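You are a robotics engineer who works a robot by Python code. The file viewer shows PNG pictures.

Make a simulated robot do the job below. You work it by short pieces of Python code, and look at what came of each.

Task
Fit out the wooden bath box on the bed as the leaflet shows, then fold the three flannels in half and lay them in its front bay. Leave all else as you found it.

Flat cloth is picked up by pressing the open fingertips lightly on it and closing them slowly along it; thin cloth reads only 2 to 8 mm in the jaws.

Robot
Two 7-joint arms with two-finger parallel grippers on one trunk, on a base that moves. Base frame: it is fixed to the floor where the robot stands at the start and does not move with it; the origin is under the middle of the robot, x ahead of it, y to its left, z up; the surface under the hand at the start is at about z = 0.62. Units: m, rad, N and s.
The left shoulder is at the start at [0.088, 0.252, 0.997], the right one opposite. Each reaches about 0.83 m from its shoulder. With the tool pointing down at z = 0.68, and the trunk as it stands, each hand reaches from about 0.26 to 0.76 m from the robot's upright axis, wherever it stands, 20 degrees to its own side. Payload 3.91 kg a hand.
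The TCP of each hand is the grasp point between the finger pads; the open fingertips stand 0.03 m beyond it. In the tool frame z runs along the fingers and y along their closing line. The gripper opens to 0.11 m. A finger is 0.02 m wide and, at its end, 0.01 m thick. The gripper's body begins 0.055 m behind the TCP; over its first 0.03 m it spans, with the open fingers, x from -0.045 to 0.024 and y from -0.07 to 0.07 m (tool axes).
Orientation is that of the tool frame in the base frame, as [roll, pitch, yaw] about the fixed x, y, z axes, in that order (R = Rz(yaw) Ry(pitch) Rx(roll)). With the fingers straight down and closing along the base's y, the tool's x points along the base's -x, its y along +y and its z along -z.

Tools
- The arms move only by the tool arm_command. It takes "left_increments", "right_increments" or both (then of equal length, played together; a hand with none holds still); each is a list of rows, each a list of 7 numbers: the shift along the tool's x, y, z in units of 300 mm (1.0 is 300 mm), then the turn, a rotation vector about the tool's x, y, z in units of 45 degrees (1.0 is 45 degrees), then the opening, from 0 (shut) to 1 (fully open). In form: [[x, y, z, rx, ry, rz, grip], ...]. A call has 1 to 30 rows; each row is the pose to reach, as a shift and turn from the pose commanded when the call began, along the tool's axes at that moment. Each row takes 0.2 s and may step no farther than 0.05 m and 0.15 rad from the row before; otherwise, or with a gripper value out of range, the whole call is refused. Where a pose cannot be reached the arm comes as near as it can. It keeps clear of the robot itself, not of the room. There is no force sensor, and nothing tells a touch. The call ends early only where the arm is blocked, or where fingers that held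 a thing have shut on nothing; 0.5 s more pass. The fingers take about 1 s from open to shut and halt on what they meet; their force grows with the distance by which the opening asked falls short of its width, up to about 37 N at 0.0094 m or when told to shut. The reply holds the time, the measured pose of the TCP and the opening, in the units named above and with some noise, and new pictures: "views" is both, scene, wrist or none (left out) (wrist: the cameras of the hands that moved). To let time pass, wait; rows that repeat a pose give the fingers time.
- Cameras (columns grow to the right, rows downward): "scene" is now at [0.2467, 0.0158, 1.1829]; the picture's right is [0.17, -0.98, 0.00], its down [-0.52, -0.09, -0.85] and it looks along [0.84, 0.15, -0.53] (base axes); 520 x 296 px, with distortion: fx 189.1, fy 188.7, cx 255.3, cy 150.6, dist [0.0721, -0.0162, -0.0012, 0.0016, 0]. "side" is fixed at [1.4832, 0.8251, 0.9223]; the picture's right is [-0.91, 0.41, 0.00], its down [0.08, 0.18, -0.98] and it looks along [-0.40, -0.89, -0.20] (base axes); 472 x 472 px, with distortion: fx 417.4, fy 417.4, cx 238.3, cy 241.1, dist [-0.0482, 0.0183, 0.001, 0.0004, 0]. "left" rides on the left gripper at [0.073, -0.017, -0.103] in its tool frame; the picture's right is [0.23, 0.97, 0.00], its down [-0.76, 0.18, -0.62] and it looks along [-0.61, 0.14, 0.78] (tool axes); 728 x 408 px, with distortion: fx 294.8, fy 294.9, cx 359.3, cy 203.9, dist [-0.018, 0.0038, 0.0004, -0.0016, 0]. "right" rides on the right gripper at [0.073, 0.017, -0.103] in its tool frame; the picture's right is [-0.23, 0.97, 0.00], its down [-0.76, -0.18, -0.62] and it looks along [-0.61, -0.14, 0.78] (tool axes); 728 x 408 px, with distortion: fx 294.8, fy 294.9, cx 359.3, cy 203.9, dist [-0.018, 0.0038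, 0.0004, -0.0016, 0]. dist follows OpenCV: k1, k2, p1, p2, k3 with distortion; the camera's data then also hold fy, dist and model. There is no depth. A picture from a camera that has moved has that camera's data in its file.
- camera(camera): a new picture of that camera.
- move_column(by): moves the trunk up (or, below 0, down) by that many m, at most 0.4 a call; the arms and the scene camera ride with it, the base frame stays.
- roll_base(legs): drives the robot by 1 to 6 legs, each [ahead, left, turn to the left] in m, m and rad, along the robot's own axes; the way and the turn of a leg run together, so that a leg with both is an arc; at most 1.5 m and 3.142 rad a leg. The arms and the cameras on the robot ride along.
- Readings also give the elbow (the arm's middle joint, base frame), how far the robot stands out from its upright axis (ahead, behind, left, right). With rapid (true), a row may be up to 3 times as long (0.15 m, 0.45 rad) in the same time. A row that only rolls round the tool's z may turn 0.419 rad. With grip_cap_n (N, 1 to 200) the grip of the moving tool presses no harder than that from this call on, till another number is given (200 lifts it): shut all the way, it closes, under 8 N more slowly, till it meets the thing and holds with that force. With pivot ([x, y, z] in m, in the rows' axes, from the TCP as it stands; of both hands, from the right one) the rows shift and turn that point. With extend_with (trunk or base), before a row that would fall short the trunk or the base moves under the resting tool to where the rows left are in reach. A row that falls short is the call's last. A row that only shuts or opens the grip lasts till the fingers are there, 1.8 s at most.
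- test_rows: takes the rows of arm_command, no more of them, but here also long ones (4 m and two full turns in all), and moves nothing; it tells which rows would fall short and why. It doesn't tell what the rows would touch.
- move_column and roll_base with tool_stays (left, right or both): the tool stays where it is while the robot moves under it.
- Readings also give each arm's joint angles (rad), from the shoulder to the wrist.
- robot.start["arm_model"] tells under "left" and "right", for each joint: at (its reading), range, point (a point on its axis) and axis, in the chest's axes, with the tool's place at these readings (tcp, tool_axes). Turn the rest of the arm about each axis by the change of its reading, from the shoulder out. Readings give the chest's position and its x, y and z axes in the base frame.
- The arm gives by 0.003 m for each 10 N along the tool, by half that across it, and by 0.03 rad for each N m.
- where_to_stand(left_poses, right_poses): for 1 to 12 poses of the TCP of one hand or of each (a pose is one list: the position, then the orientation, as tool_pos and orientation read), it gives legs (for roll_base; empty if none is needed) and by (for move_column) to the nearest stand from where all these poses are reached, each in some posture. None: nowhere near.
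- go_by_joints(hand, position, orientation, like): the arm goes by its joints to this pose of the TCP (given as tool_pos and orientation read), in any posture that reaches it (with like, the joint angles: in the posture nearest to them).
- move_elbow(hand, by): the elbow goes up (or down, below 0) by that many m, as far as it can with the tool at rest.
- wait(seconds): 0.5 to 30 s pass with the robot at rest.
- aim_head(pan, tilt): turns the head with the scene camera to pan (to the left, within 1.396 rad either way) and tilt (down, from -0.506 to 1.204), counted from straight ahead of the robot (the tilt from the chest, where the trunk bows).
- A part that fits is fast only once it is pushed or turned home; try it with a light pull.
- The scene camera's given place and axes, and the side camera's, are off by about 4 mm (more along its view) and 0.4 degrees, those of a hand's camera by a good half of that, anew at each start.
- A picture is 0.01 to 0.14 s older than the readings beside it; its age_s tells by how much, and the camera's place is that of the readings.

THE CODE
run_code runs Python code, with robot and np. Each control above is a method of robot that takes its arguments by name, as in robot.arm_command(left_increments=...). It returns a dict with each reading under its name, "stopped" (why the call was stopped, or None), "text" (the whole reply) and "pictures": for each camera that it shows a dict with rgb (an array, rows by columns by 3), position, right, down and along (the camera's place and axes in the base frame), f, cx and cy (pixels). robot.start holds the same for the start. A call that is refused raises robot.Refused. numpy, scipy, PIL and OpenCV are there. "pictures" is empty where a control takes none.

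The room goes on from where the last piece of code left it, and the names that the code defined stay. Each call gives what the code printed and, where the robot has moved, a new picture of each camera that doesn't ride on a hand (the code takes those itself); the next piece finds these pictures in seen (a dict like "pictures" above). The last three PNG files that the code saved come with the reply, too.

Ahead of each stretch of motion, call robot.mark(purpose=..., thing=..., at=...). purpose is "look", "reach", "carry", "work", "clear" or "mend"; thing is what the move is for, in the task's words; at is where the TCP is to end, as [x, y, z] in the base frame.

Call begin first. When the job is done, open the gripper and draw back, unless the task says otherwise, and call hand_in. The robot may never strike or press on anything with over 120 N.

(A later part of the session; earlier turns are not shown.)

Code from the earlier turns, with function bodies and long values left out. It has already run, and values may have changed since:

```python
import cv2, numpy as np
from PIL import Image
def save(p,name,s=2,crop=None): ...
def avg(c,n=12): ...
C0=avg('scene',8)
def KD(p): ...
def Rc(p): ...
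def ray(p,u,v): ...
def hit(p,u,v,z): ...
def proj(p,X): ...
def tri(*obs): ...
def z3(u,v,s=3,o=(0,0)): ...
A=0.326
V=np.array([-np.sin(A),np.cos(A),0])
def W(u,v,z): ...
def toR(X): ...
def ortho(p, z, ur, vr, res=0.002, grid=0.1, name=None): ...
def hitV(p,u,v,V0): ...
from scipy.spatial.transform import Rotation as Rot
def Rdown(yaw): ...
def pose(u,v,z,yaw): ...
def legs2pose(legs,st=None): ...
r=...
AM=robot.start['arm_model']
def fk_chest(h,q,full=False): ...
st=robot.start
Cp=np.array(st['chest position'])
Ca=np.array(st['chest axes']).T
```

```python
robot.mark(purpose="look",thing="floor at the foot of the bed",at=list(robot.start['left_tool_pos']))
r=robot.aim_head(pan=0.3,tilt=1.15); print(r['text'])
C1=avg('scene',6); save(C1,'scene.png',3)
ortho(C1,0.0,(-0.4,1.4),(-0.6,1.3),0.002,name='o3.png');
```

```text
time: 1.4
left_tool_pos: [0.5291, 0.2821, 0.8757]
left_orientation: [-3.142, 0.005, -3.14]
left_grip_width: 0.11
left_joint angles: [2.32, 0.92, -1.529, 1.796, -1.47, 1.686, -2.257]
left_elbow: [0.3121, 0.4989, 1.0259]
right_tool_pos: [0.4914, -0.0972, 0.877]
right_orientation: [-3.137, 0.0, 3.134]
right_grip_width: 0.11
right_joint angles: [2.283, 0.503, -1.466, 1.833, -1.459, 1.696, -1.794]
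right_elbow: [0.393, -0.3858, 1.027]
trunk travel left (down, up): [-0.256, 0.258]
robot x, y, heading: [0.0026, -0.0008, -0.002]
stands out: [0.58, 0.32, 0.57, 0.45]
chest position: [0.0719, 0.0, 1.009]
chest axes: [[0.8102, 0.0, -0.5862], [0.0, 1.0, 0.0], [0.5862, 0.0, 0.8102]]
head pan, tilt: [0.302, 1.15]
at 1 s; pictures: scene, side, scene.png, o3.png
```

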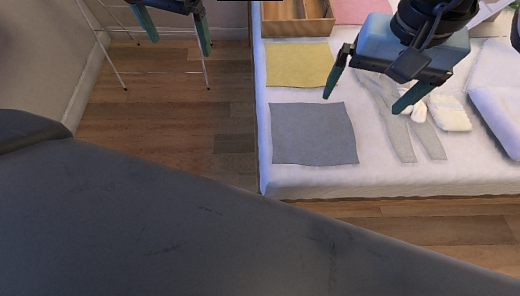

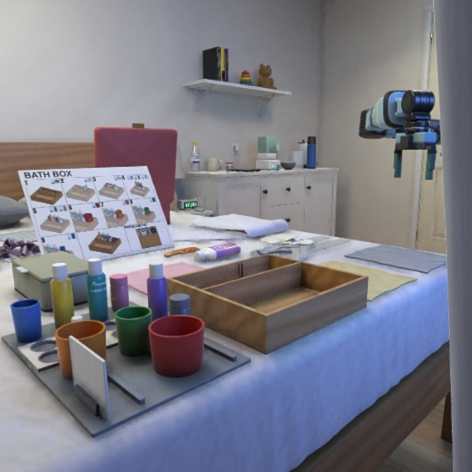

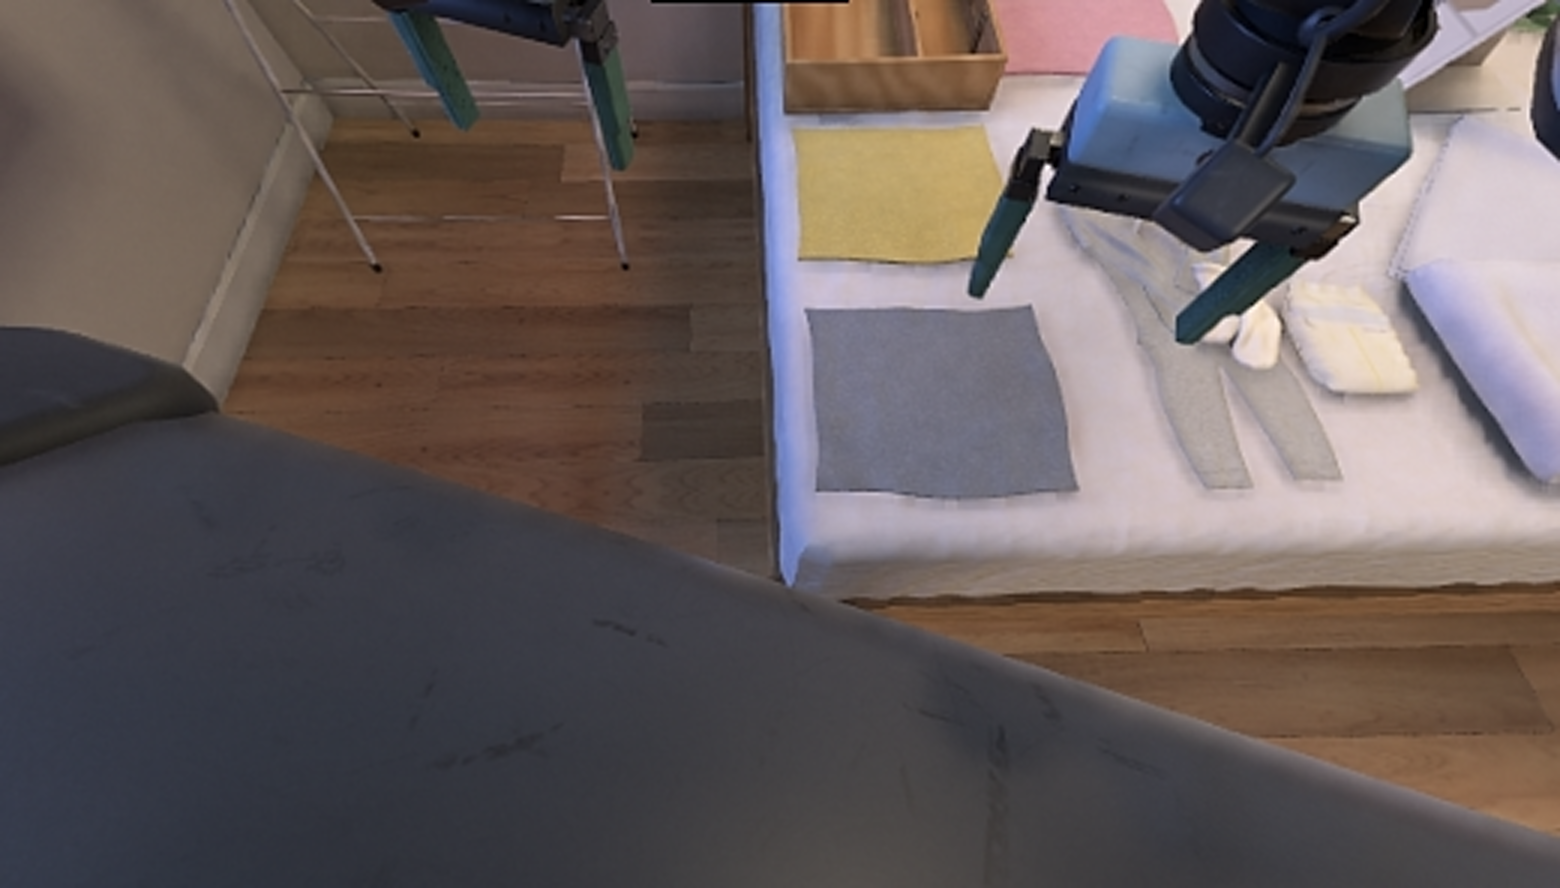

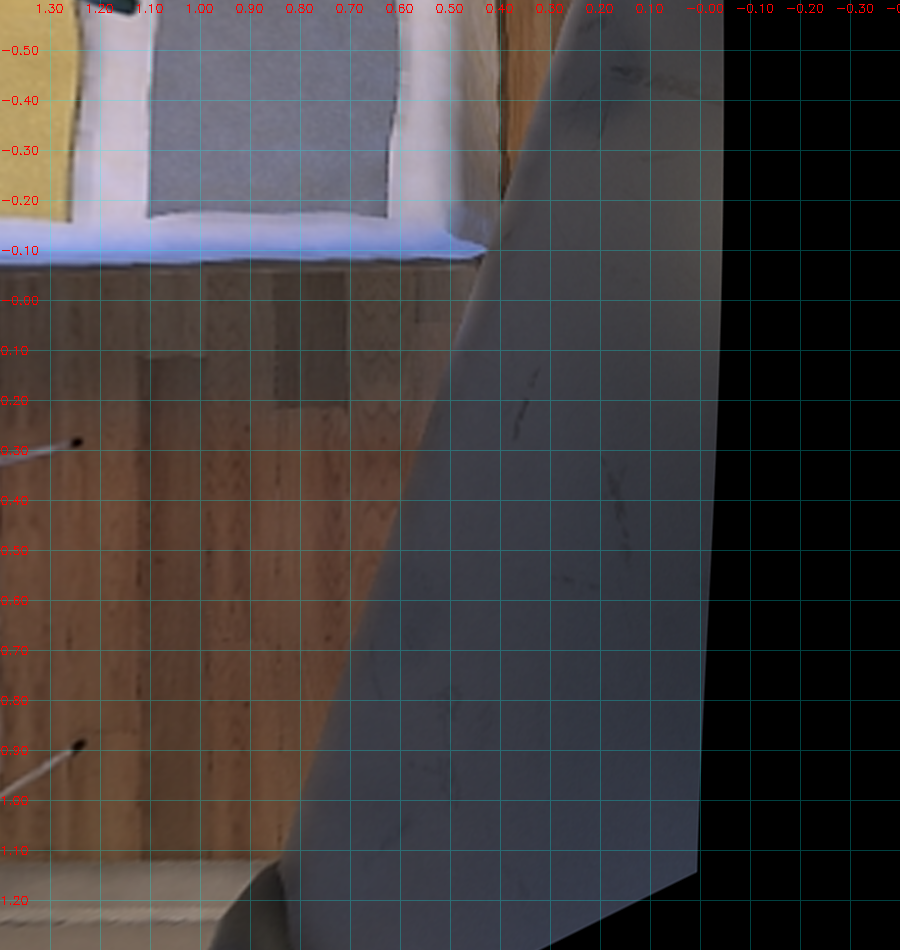

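```python
r=robot.aim_head(pan=1.3,tilt=0.7)
C2=avg('scene',4); save(C2,'scene.png',3)
```

```text
at 3 s; pictures: scene, side, scene.png
```

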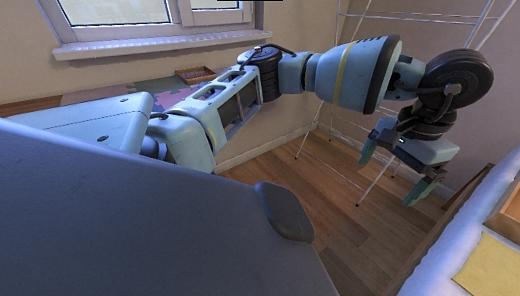

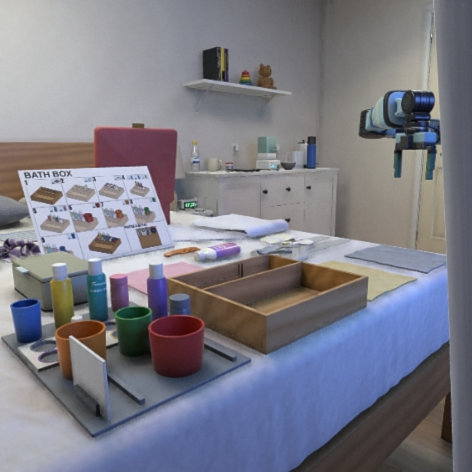

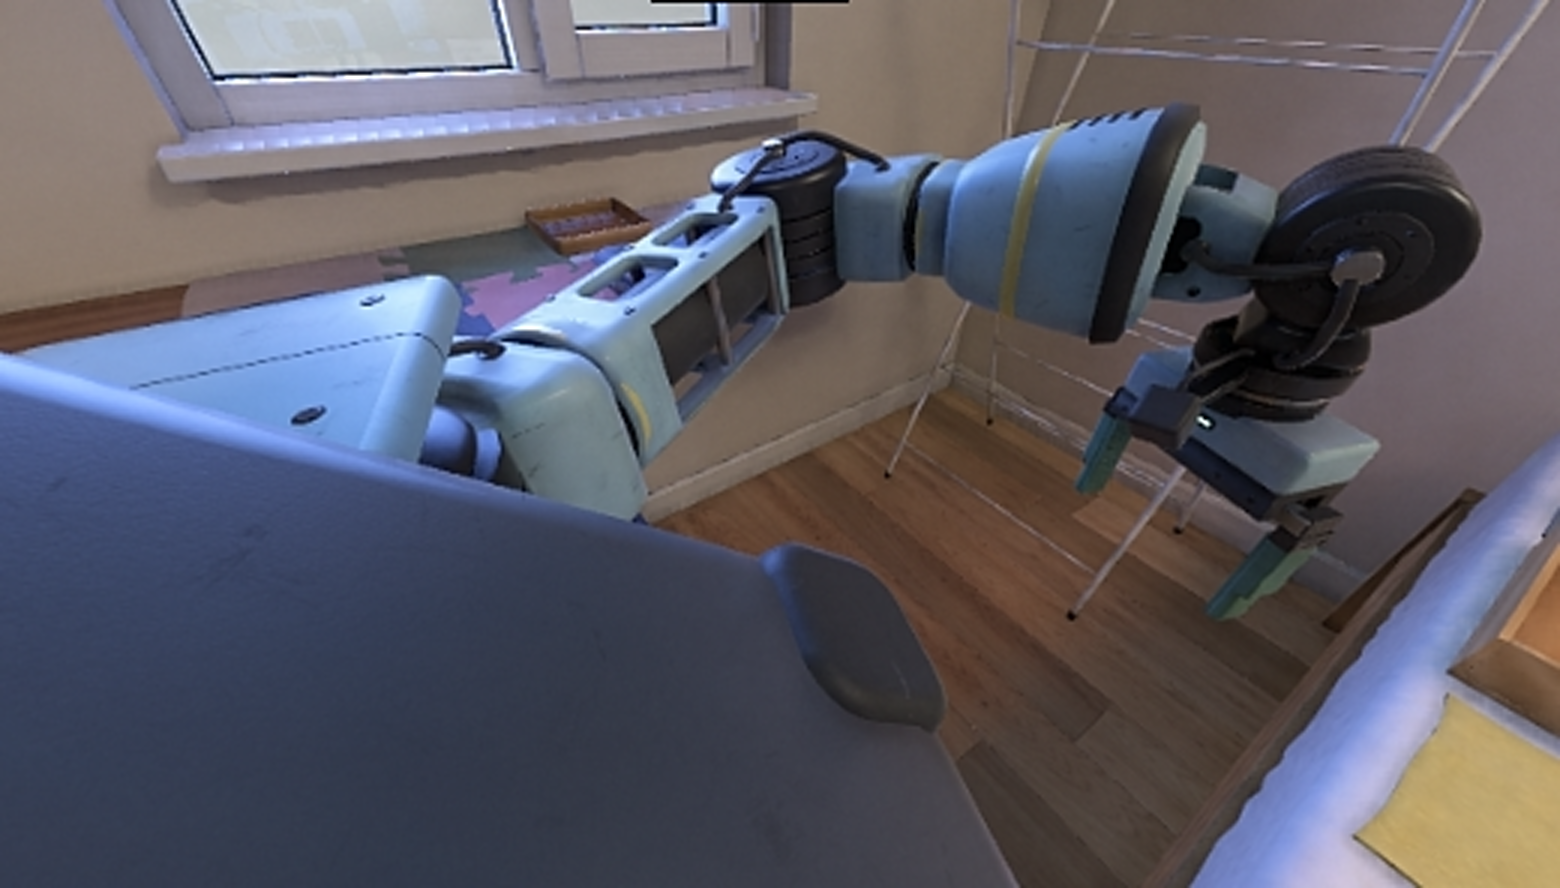

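```python
for a in [(0,318),(185,287),(400,248),(680,203),(165,175),(815,105),(650,520)]:
    print(a,hitV(C2,*z3(*a),1.13))
zt=hitV(C2,*z3(400,248),1.13)[2]
ortho(C2,zt,(-0.8,1.4),(0.0,1.3),0.002,name='o3.png');
save(C2,'a.png',6,(0,50,260,190))
```

```text
(0, 318) [-0.2096  1.13    0.8087]
(185, 287) [-0.033   1.13    0.8084]
(400, 248) [0.233  1.13   0.8135]
(680, 203) [0.7377 1.13   0.8053]
(165, 175) [0.0194 1.13   0.9453]
(815, 105) [1.073  1.13   0.9414]
(650, 520) [ 0.549   1.13   -0.0202]
at 3 s; pictures: o3.png, a.png
```

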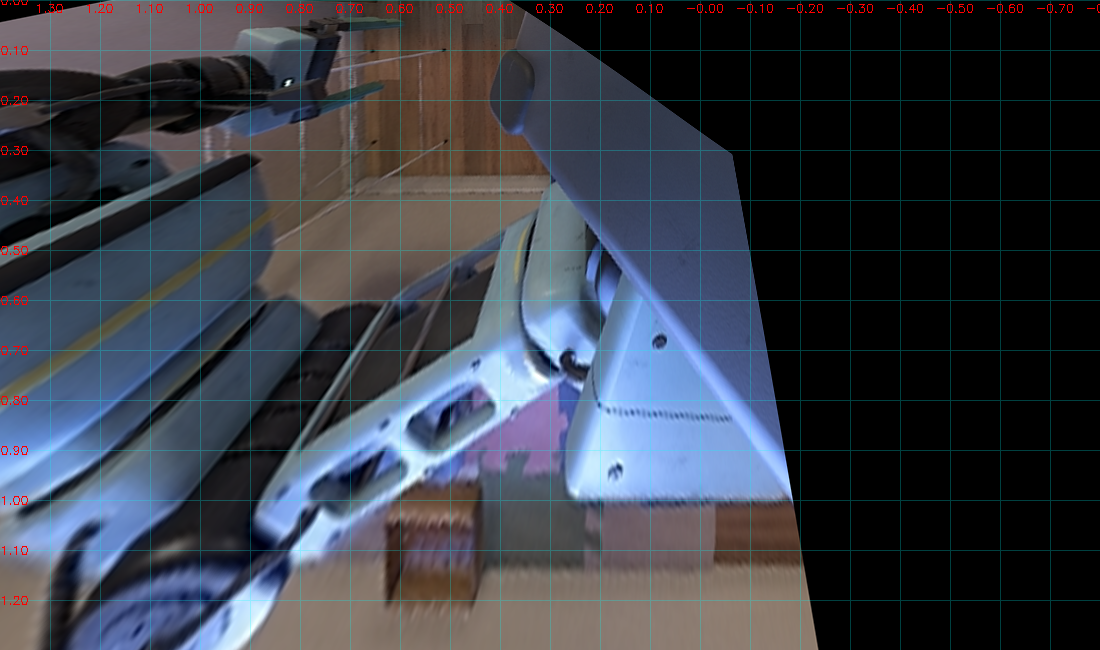

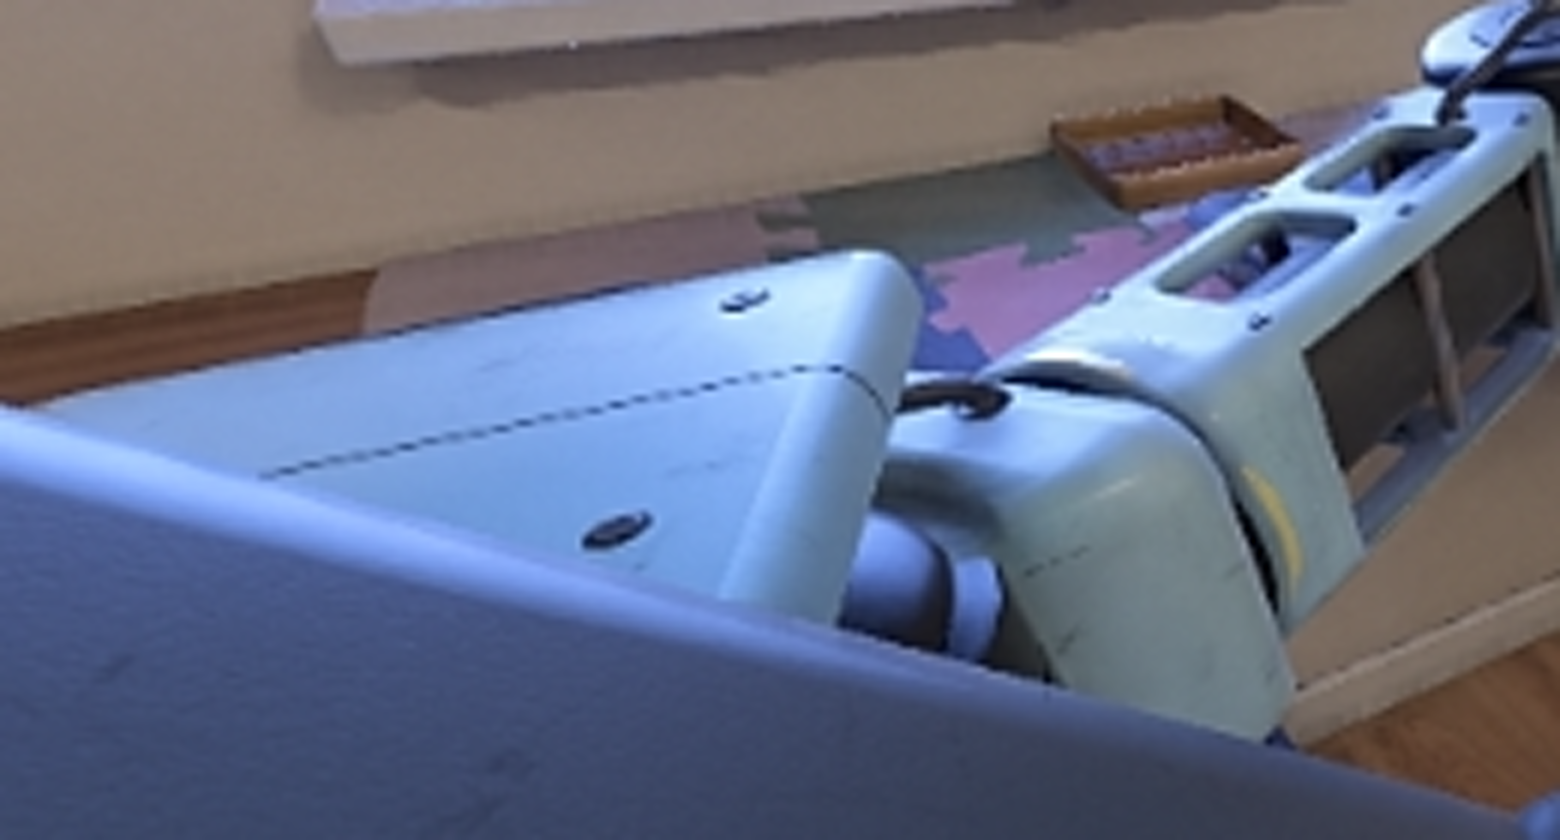

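```python
for u in [0.1,0.5]:
  for v in [0.9,1.0,1.1,1.2,1.3,1.4]:
    r=robot.where_to_stand(left_poses=[pose(u,v,0.85,1.57)]); print(u,v,r['text'].replace('\n',' '), [float(x) for x in legs2pose(r['legs'])] if r.get('legs') is not None else None)
```

```text
0.1 0.9 legs: [[-0.15, 0.15, 0.0]] by: 0.0 [-0.091, 0.189, -18.8]
0.1 1.0 legs: [[-0.075, 0.3, 0.0]] by: 0.0 [0.028, 0.307, -18.8]
0.1 1.1 legs: [[-0.15, 0.375, 0.0]] by: 0.1 [-0.019, 0.402, -18.8]
0.1 1.2 legs: [[-0.15, 0.375, 0.0], [0.0, 0.0, 0.524]] by: 0.0 [-0.019, 0.402, 11.2]
0.1 1.3 legs: None by: None None
0.1 1.4 legs: None by: None None
0.5 0.9 legs: [[0.0, 0.3, 0.0]] by: 0.0 [0.099, 0.282, -18.8]
0.5 1.0 legs: [[0.0, 0.375, 0.0]] by: 0.0 [0.123, 0.353, -18.8]
0.5 1.1 legs: [[0.075, 0.45, 0.0]] by: 0.0 [0.218, 0.4, -18.8]
0.5 1.2 legs: [[0.375, 0.6, 0.0], [0.0, 0.0, 0.524]] by: 0.0 [0.551, 0.446, 11.2]
0.5 1.3 legs: [[0.375, 0.6, 0.0], [0.0, 0.0, 0.524]] by: 0.0 [0.551, 0.446, 11.2]
0.5 1.4 legs: None by: None None
at 3 s; pictures: scene, side
```

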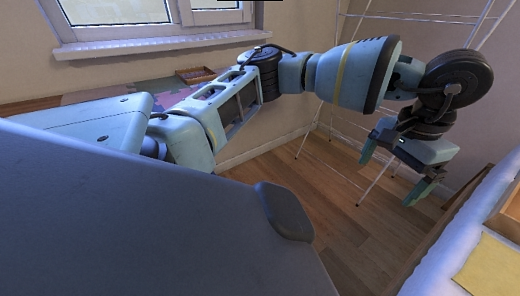

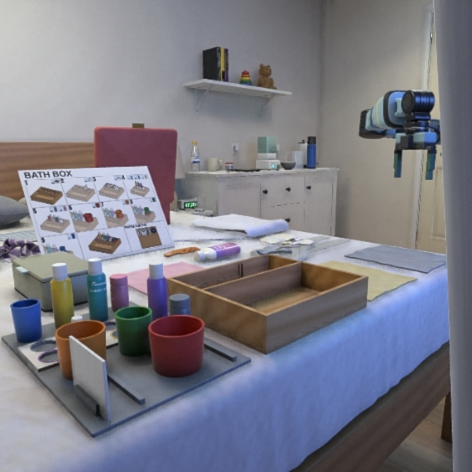

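```python
ST=dict(r) if 'robot x, y, heading' in r else None
def plan_legs(st,way):
    x,y,h=st;legs=[]
    for u,v,hd in way:
        X=W(u,v,0);H=np.radians(hd)+A;t=H-h
        d=np.array([[np.cos(h),np.sin(h)],[-np.sin(h),np.cos(h)]])@(X[:2]-[x,y])
        if abs(t)>1e-4:
            M=np.array([[np.sin(t),-(1-np.cos(t))],[1-np.cos(t),np.sin(t)]])/t; d=np.linalg.solve(M,d)
        legs.append([float(d[0]),float(d[1]),float(t)]);x,y,h=X[0],X[1],H
    return legs
def rpose(st):
    x,y,h=st['robot x, y, heading'];q=toR([x,y,0]);return round(float(q[0]),3),round(float(q[1]),3),round(float(np.degrees(h-A)),1)
legs=plan_legs(robot.start['robot x, y, heading'],[(0.08,0.28,-18.8),(0.40,0.28,-25)])
print(legs)
robot.mark(purpose="reach",thing="divider on the parts tray",at=list(W(1.48,-0.15,0.70)))
ST=robot.roll_base(legs=legs); print(ST['text'],rpose(ST))
C3=avg('scene',4); save(C3,'scene.png',3)
```

```text
[[-0.01708637028293985, 0.29163857184680636, -0.00012189937493395538], [0.29705251063904675, 0.11941434362609565, -0.10821041362364842]]
time: 8.3
left_tool_pos: [0.8387, 0.6282, 0.8754]
left_orientation: [3.141, 0.005, 3.046]
left_grip_width: 0.11
left_joint angles: [2.32, 0.92, -1.529, 1.796, -1.47, 1.686, -2.257]
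left_elbow: [0.643, 0.8651, 1.026]
right_tool_pos: [0.7642, 0.2547, 0.8767]
right_orientation: [-3.136, -0.002, 3.037]
right_grip_width: 0.11
right_joint angles: [2.283, 0.503, -1.466, 1.833, -1.459, 1.696, -1.792]
right_elbow: [0.6381, -0.023, 1.0271]
trunk travel left (down, up): [-0.256, 0.258]
robot x, y, heading: [0.2832, 0.3974, -0.095]
stands out: [0.58, 0.32, 0.57, 0.45]
chest position: [0.3566, 0.3918, 1.0088]
chest axes: [[0.8061, -0.0787, -0.5865], [0.097, 0.9953, -0.0001], [0.5838, -0.0568, 0.8099]]
head pan, tilt: [1.3, 0.7] (0.396, 0.286, -24.1)
at 8 s; pictures: scene, side, scene.png
```

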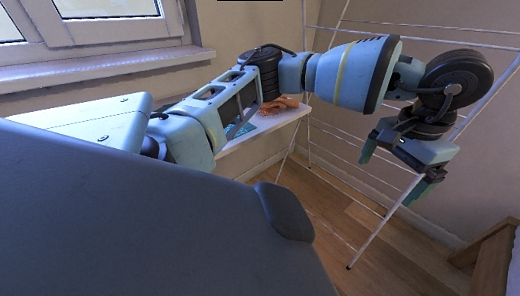

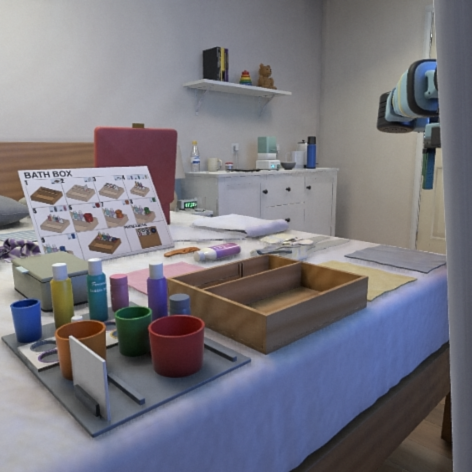

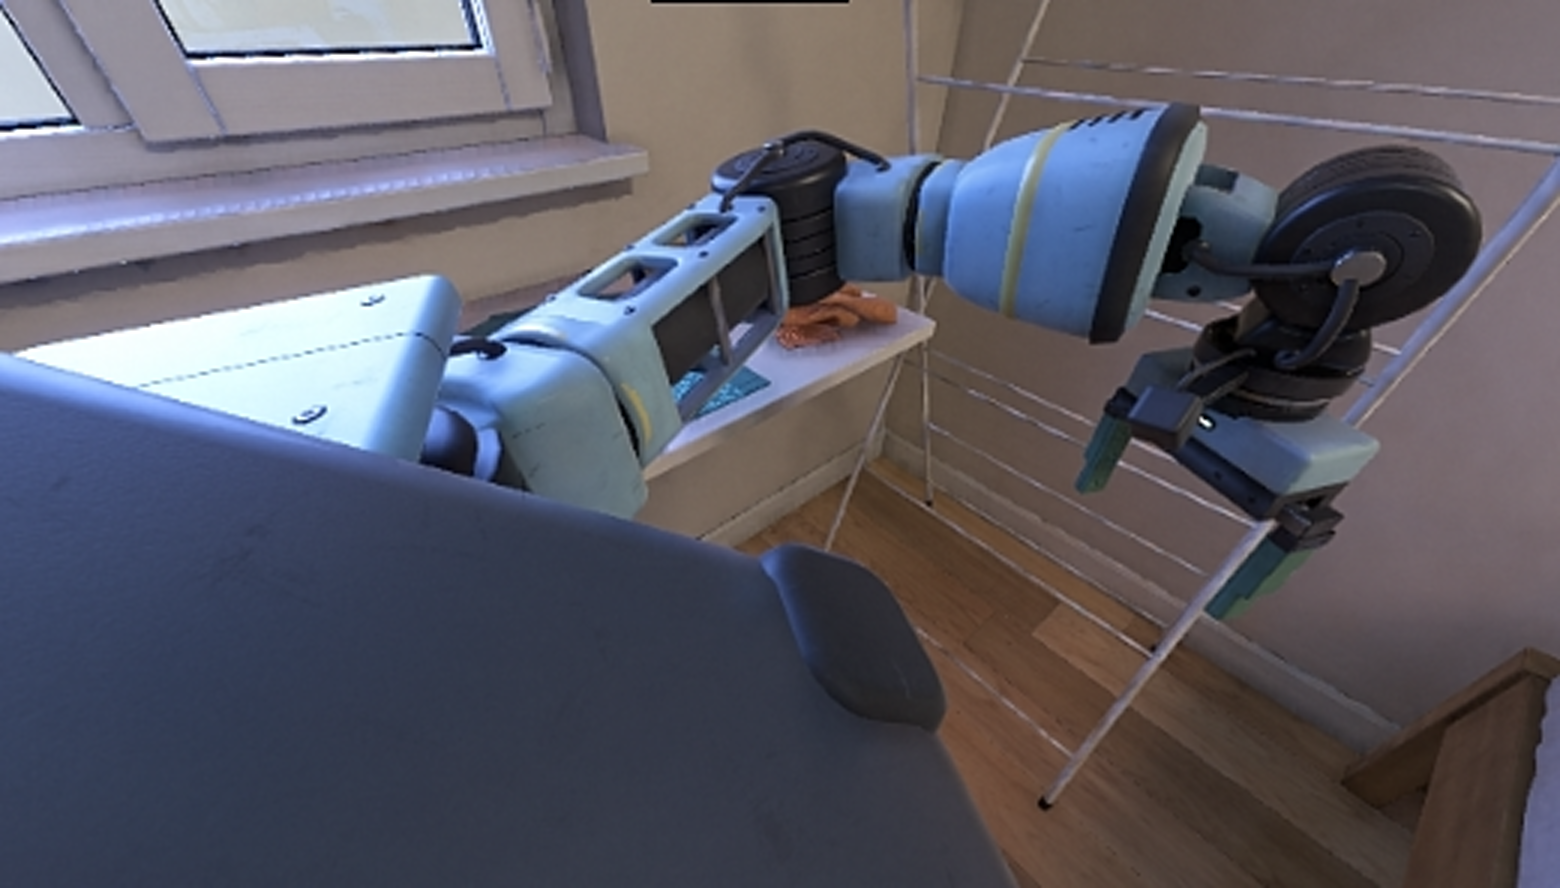

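```python
for z in [0.75,0.78,0.81]:
  print(z,toR(hit(C3,*z3(933,322),z)),toR(hit(C3,*z3(670,450),z)))
print(toR(hit(C3,*z3(1045,806),0)),toR(hit(C3,*z3(1342,783),0)),toR(hit(C3,*z3(1378,806),0)))
print(toR(tri((C3,*z3(1342,783)),(C2,*z3(1322,625)))[0]),toR(tri((C3,*z3(1525,650)),(C2,*z3(1465,490)))[0]))
print(toR(tri((C3,*z3(648,152)),(C2,*z3(815,96)))[0]))
ortho(C3,0.8,(0.2,1.6),(0.2,1.3),0.002,name='o3.png');
```

```text
0.75 [1.316 0.749 0.75 ] [0.8321 0.7465 0.75  ]
0.78 [1.2646 0.7161 0.78  ] [0.8152 0.7138 0.78  ]
0.81 [1.2132 0.6831 0.81  ] [0.7984 0.681  0.81  ]
[1.2346 0.275  0.    ] [ 1.6871 -0.0326  0.    ] [ 1.6892 -0.0812  0.    ]
[ 1.7132 -0.039  -0.0306] [ 1.7485 -0.033   0.3798]
[1.0543 1.1082 0.9619]
at 8 s; pictures: o3.png
```

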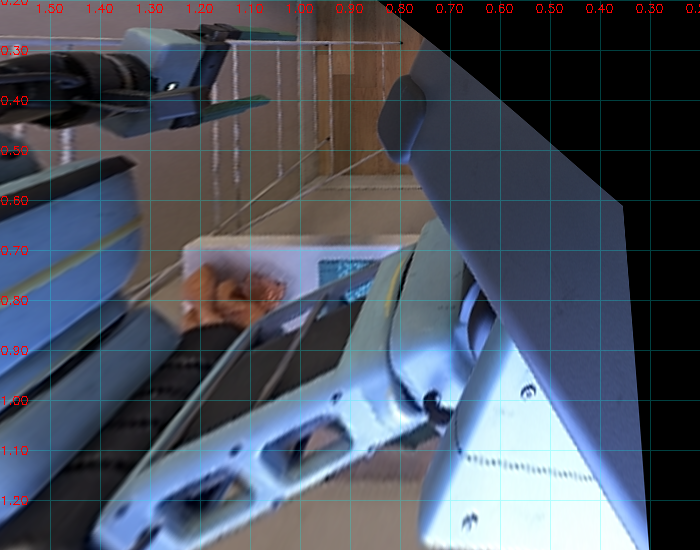

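```python
legs=plan_legs(ST['robot x, y, heading'],[(0.58,0.29,-80),(0.88,0.27,-90)])
print(legs)
ST=robot.roll_base(legs=legs); print(ST['text'],rpose(ST))
ST=robot.aim_head(pan=0.35,tilt=0.85)
C4=avg('scene',6); save(C4,'scene.png',3)
L4=avg('left',4);save(L4,'left.png',2)
R4=avg('right',4);save(R4,'right.png',2)
```

```text
[[0.11455444096005442, 0.15409972092462323, -0.9752634015954635], [0.0461291434157494, 0.2974927402855235, -0.17453292519943298]]
time: 14.0
left_tool_pos: [1.1771, 0.1136, 0.8759]
left_orientation: [3.141, 0.005, 1.878]
left_grip_width: 0.11
left_joint angles: [2.32, 0.92, -1.529, 1.796, -1.47, 1.686, -2.257]
left_elbow: [1.319, 0.386, 1.0259]
right_tool_pos: [0.8041, 0.0358, 0.8771]
right_orientation: [-3.136, 0.0, 1.869]
right_grip_width: 0.11
right_joint angles: [2.283, 0.503, -1.466, 1.833, -1.459, 1.696, -1.792]
right_elbow: [0.4998, 0.043, 1.027]
trunk travel left (down, up): [-0.256, 0.258]
robot x, y, heading: [0.7465, 0.5327, -1.262]
stands out: [0.58, 0.32, 0.57, 0.45]
chest position: [0.7708, 0.4649, 1.0089]
chest axes: [[0.2439, -0.7727, -0.5861], [0.9537, 0.3006, 0.0006], [0.1758, -0.5591, 0.8103]]
head pan, tilt: [1.3, 0.7] (0.878, 0.266, -91.0)
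at 16 s; pictures: scene, side, scene.png, left.png, right.png
```

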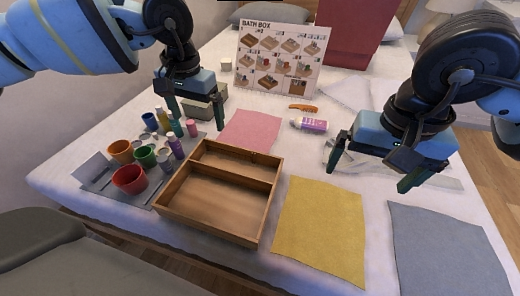

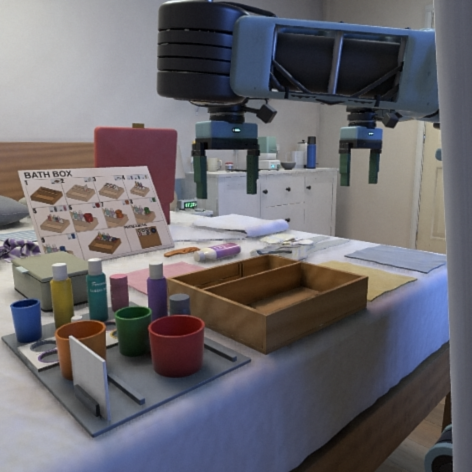

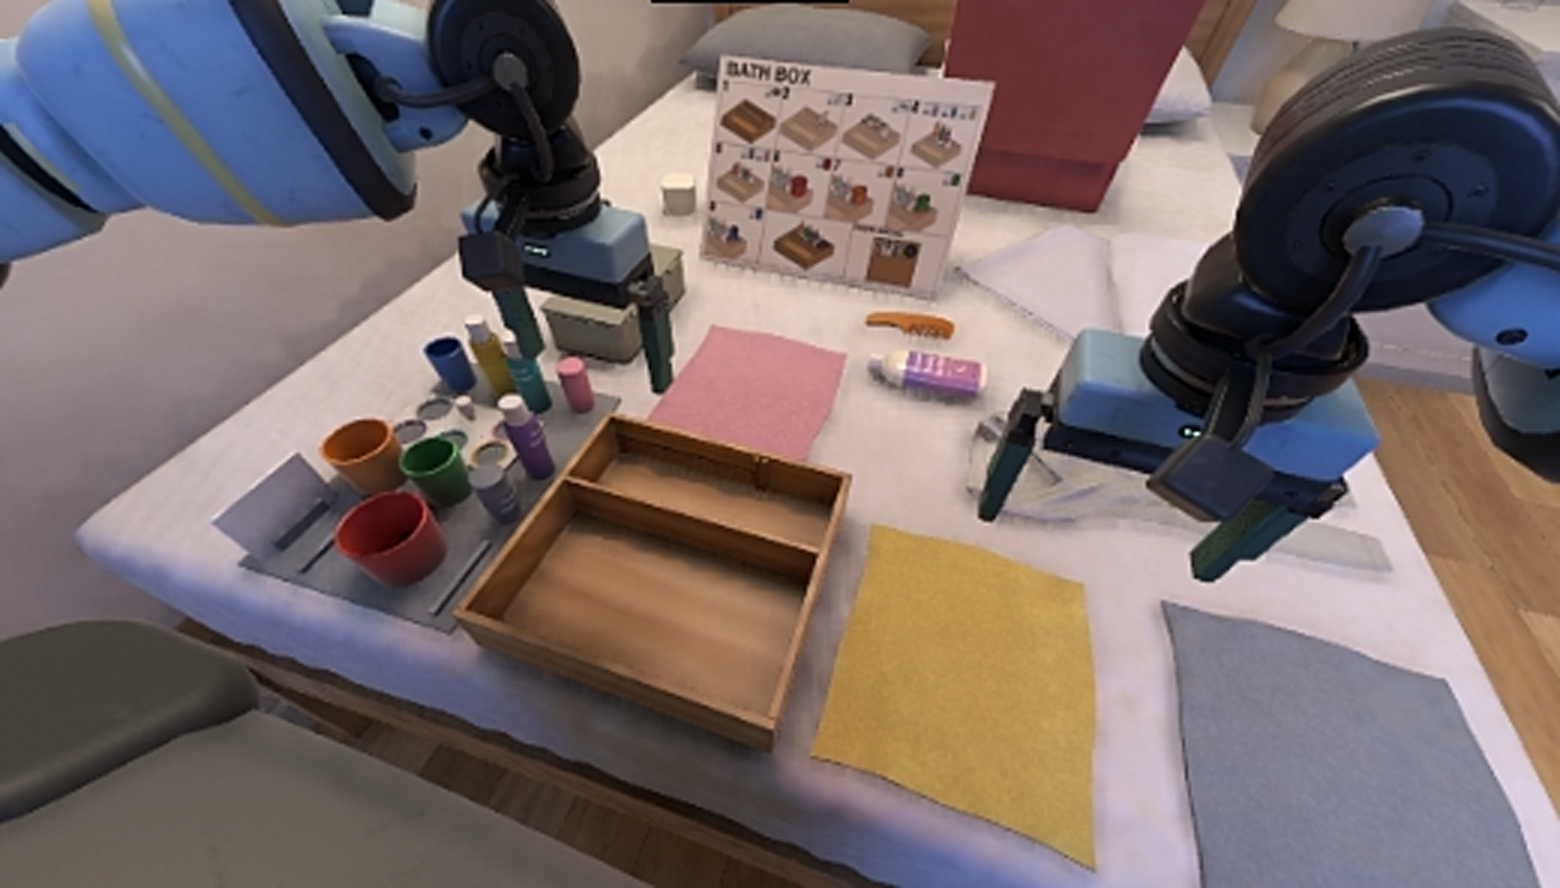

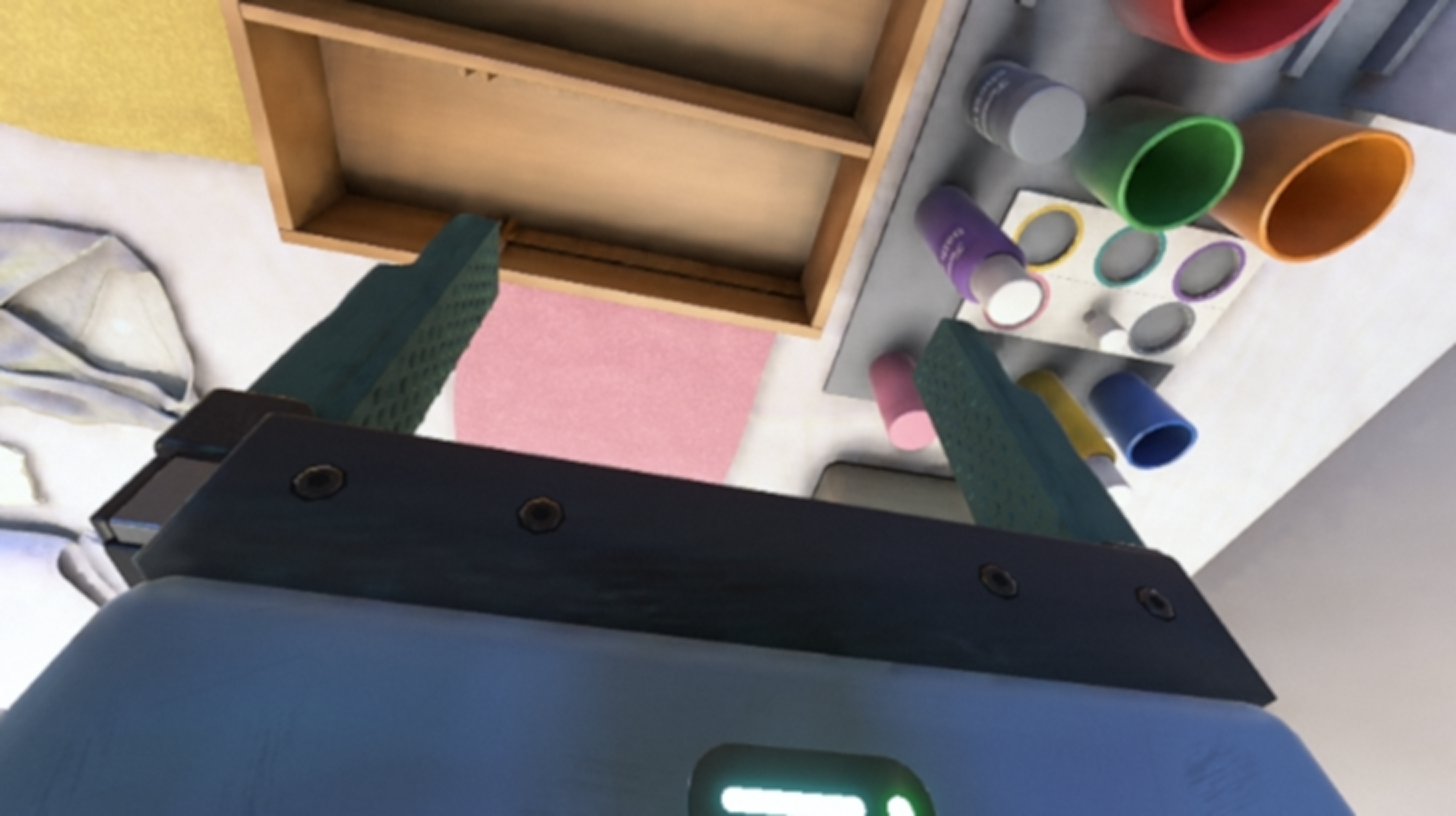

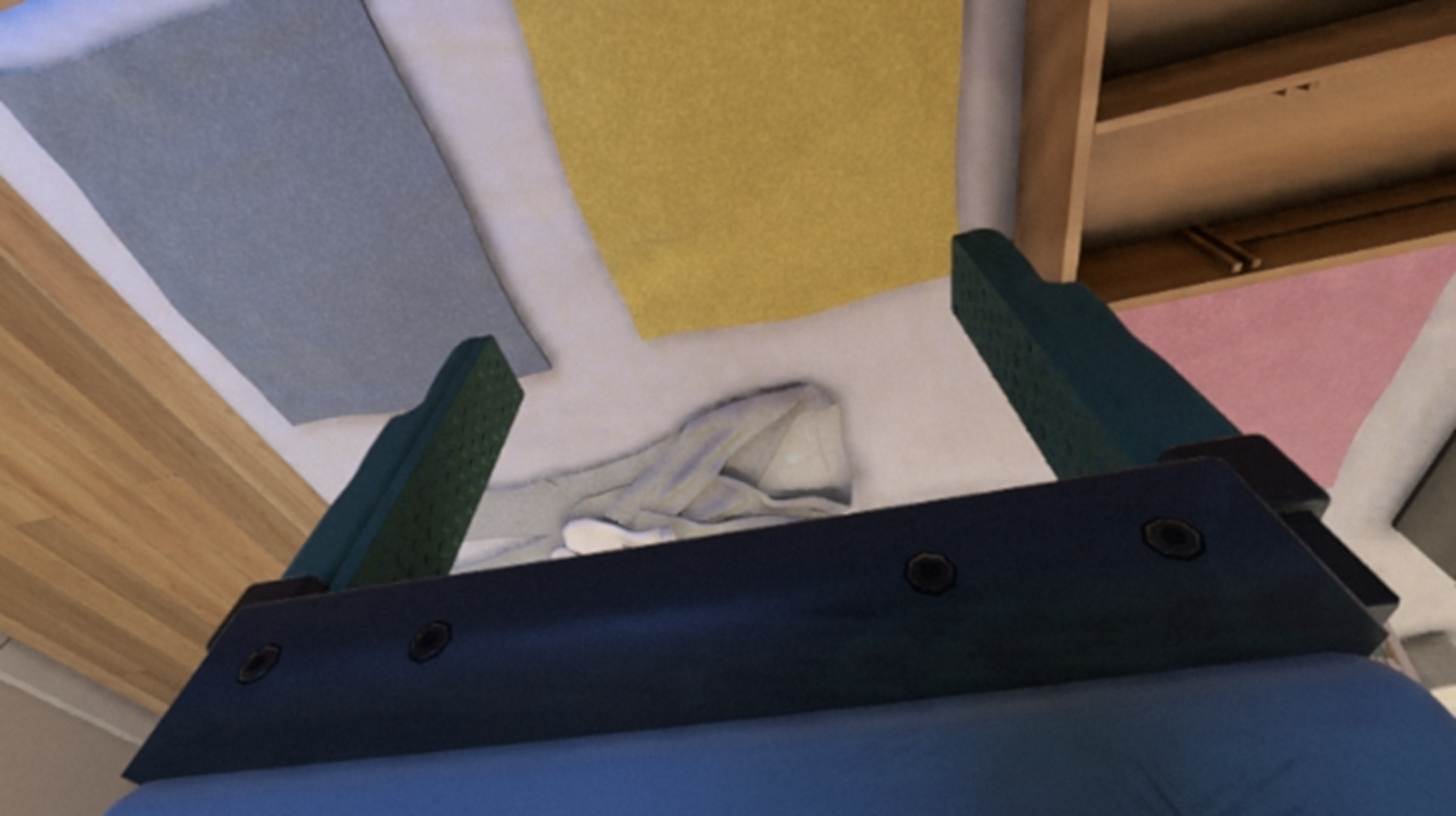

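```python
C4=avg('scene',16); S4=avg('side',16); L4=avg('left',10)
def warp(p,quad,size,name):
    M=cv2.getPerspectiveTransform(np.float32([[0,0],[size[0],0],size,[0,size[1]]]),np.float32(quad))
    im=cv2.warpPerspective(p['rgb'],M,size,flags=cv2.INTER_LANCZOS4|cv2.WARP_INVERSE_MAP);Image.fromarray(im).save(name);return im
warp(S4,[z3(72,112,9,(10,158)),z3(1232,72,9,(10,158)),z3(1480,795,9,(10,158)),z3(365,990,9,(10,158))],(1400,1000),'leaf.png')
save(L4,'a.png',5,(440,0,728,250))
save(L4,'b.png',4,(100,0,470,190))
```

```text
at 16 s; pictures: leaf.png, a.png, b.png
```

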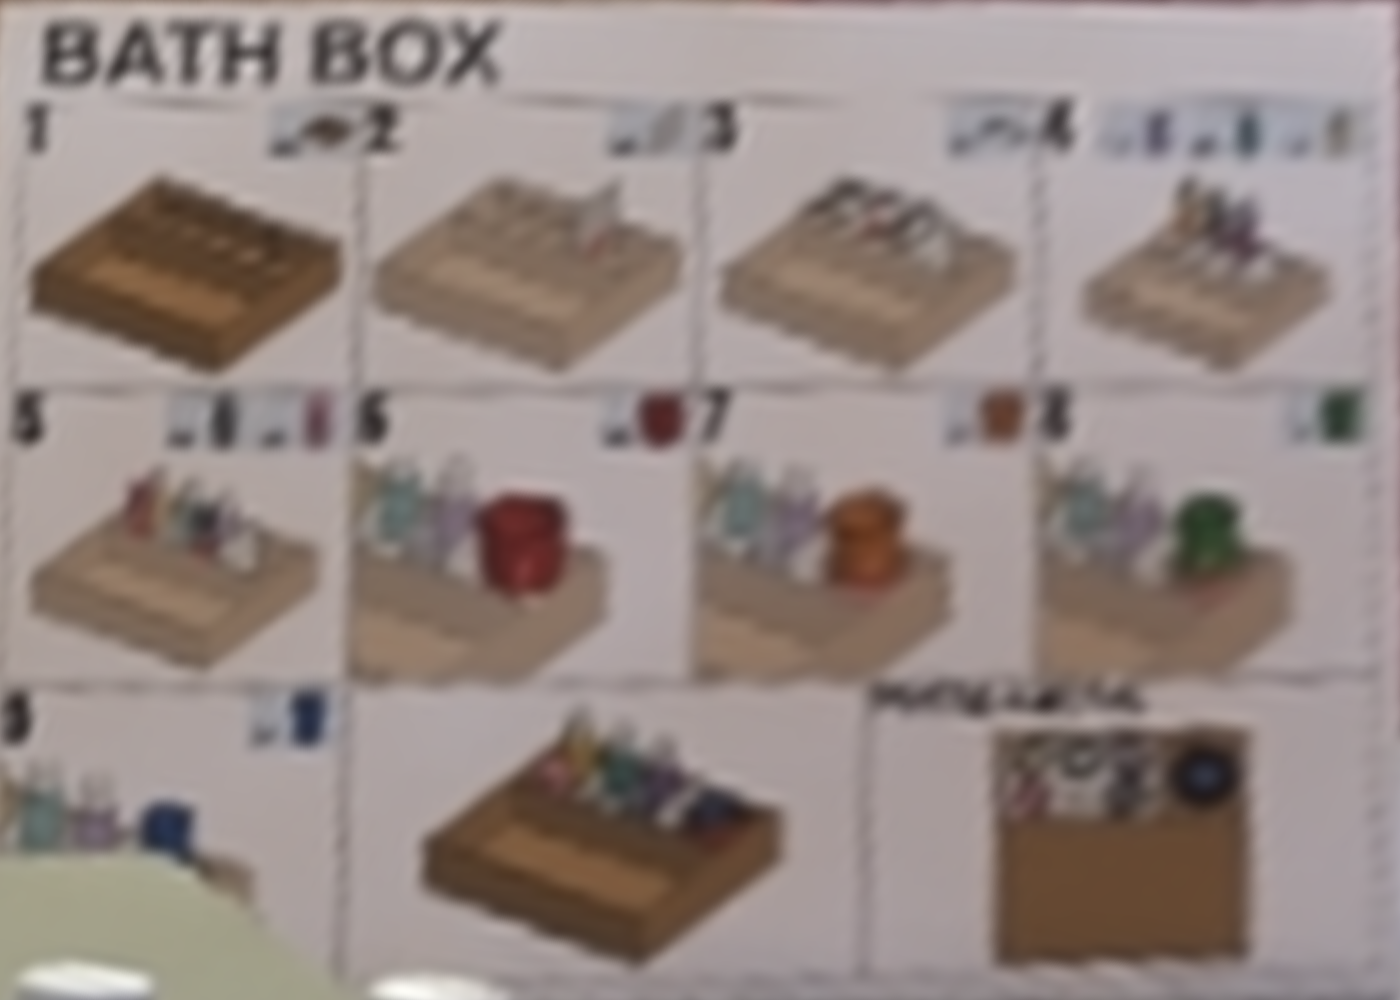

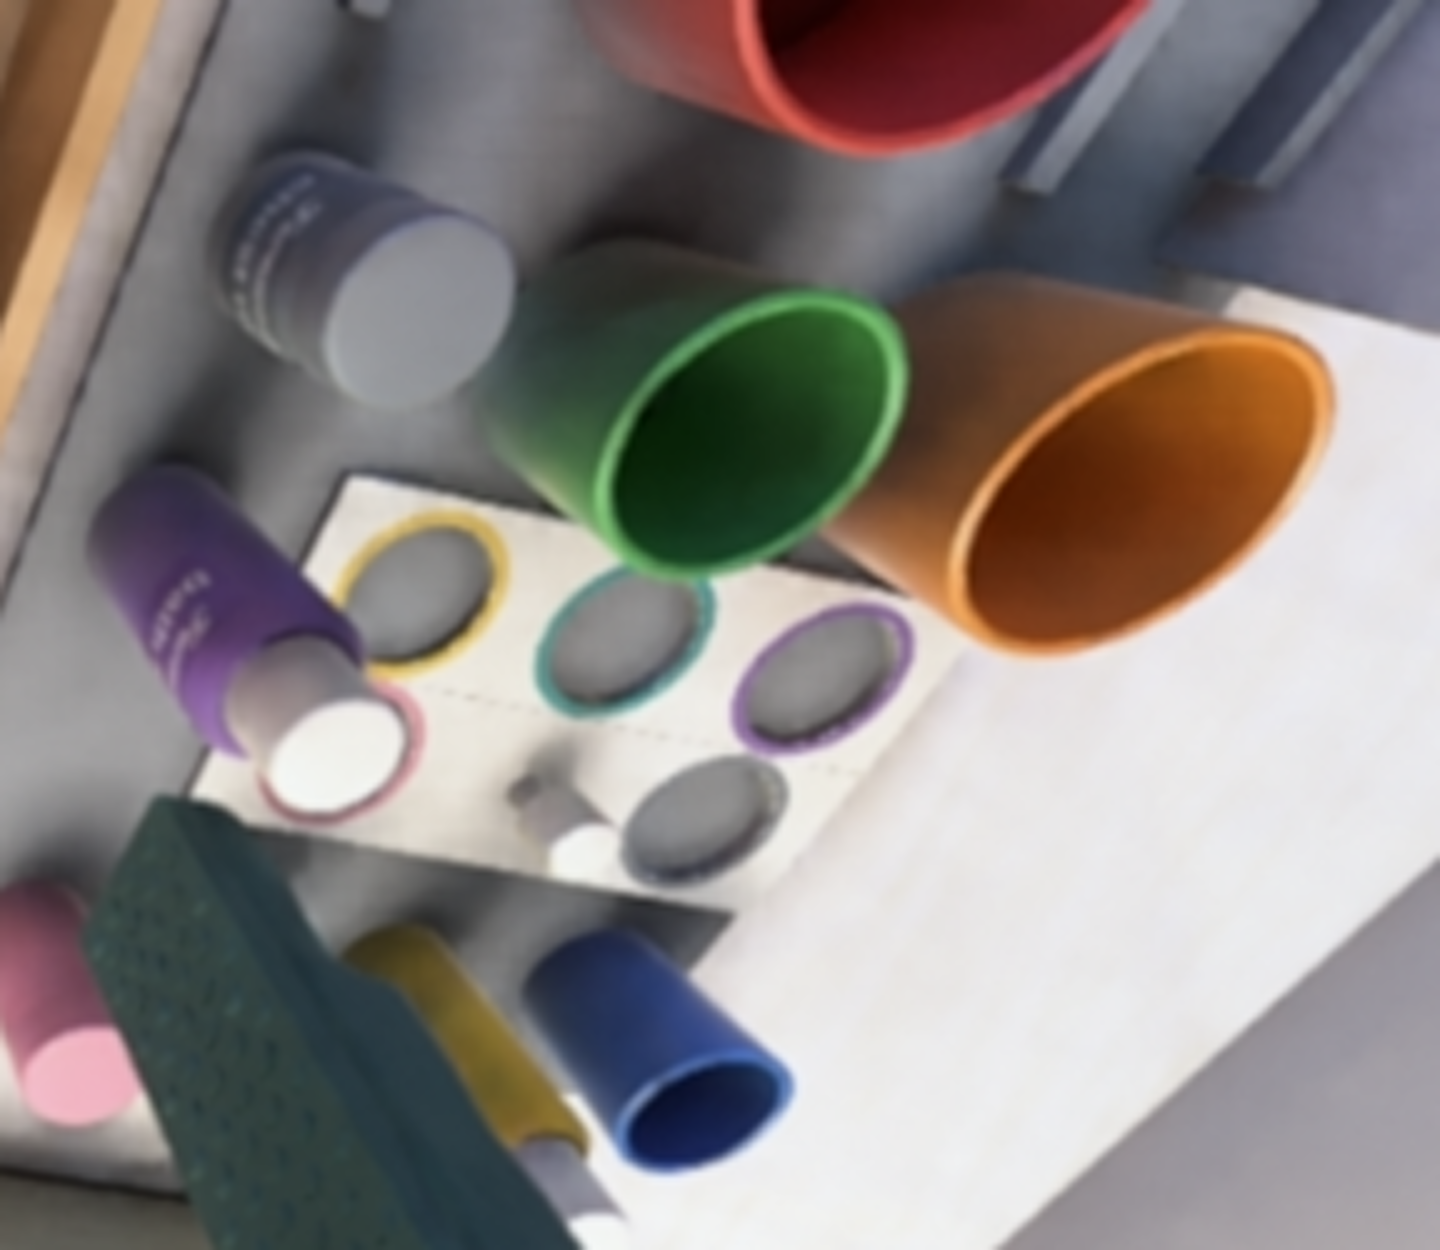

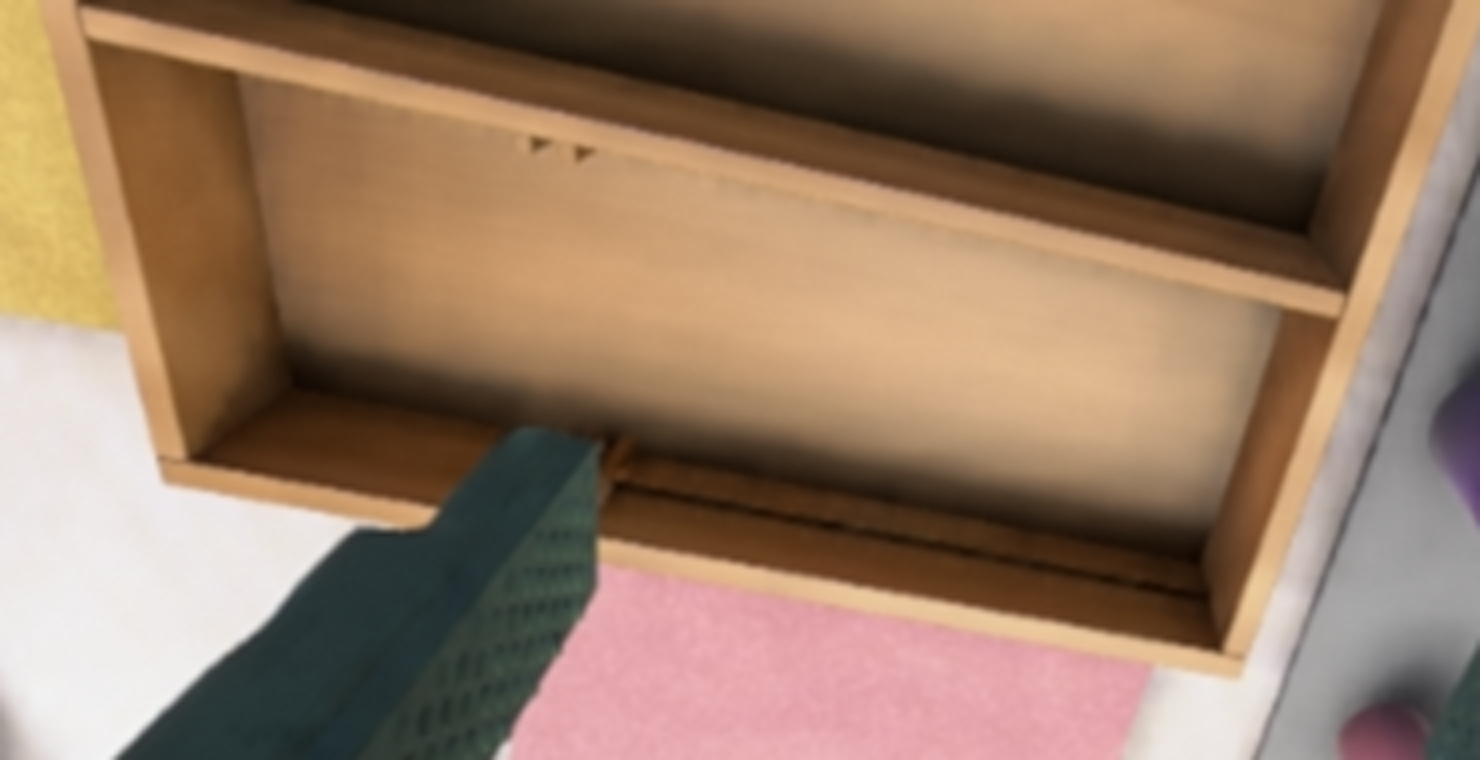

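```python
R4=avg('right',12)
def gam(p,g=0.7):
    im=p['rgb'] if isinstance(p,dict) else p
    return (255*(im/255.)**g).astype(np.uint8)
save(gam(R4),'a.png',6,(490,0,728,180))
save(gam(C4),'b.png',6,(60,95,300,260))
save(gam(S4),'c.png',6,(150,245,380,365))
```

```text
at 16 s; pictures: a.png, b.png, c.png
```

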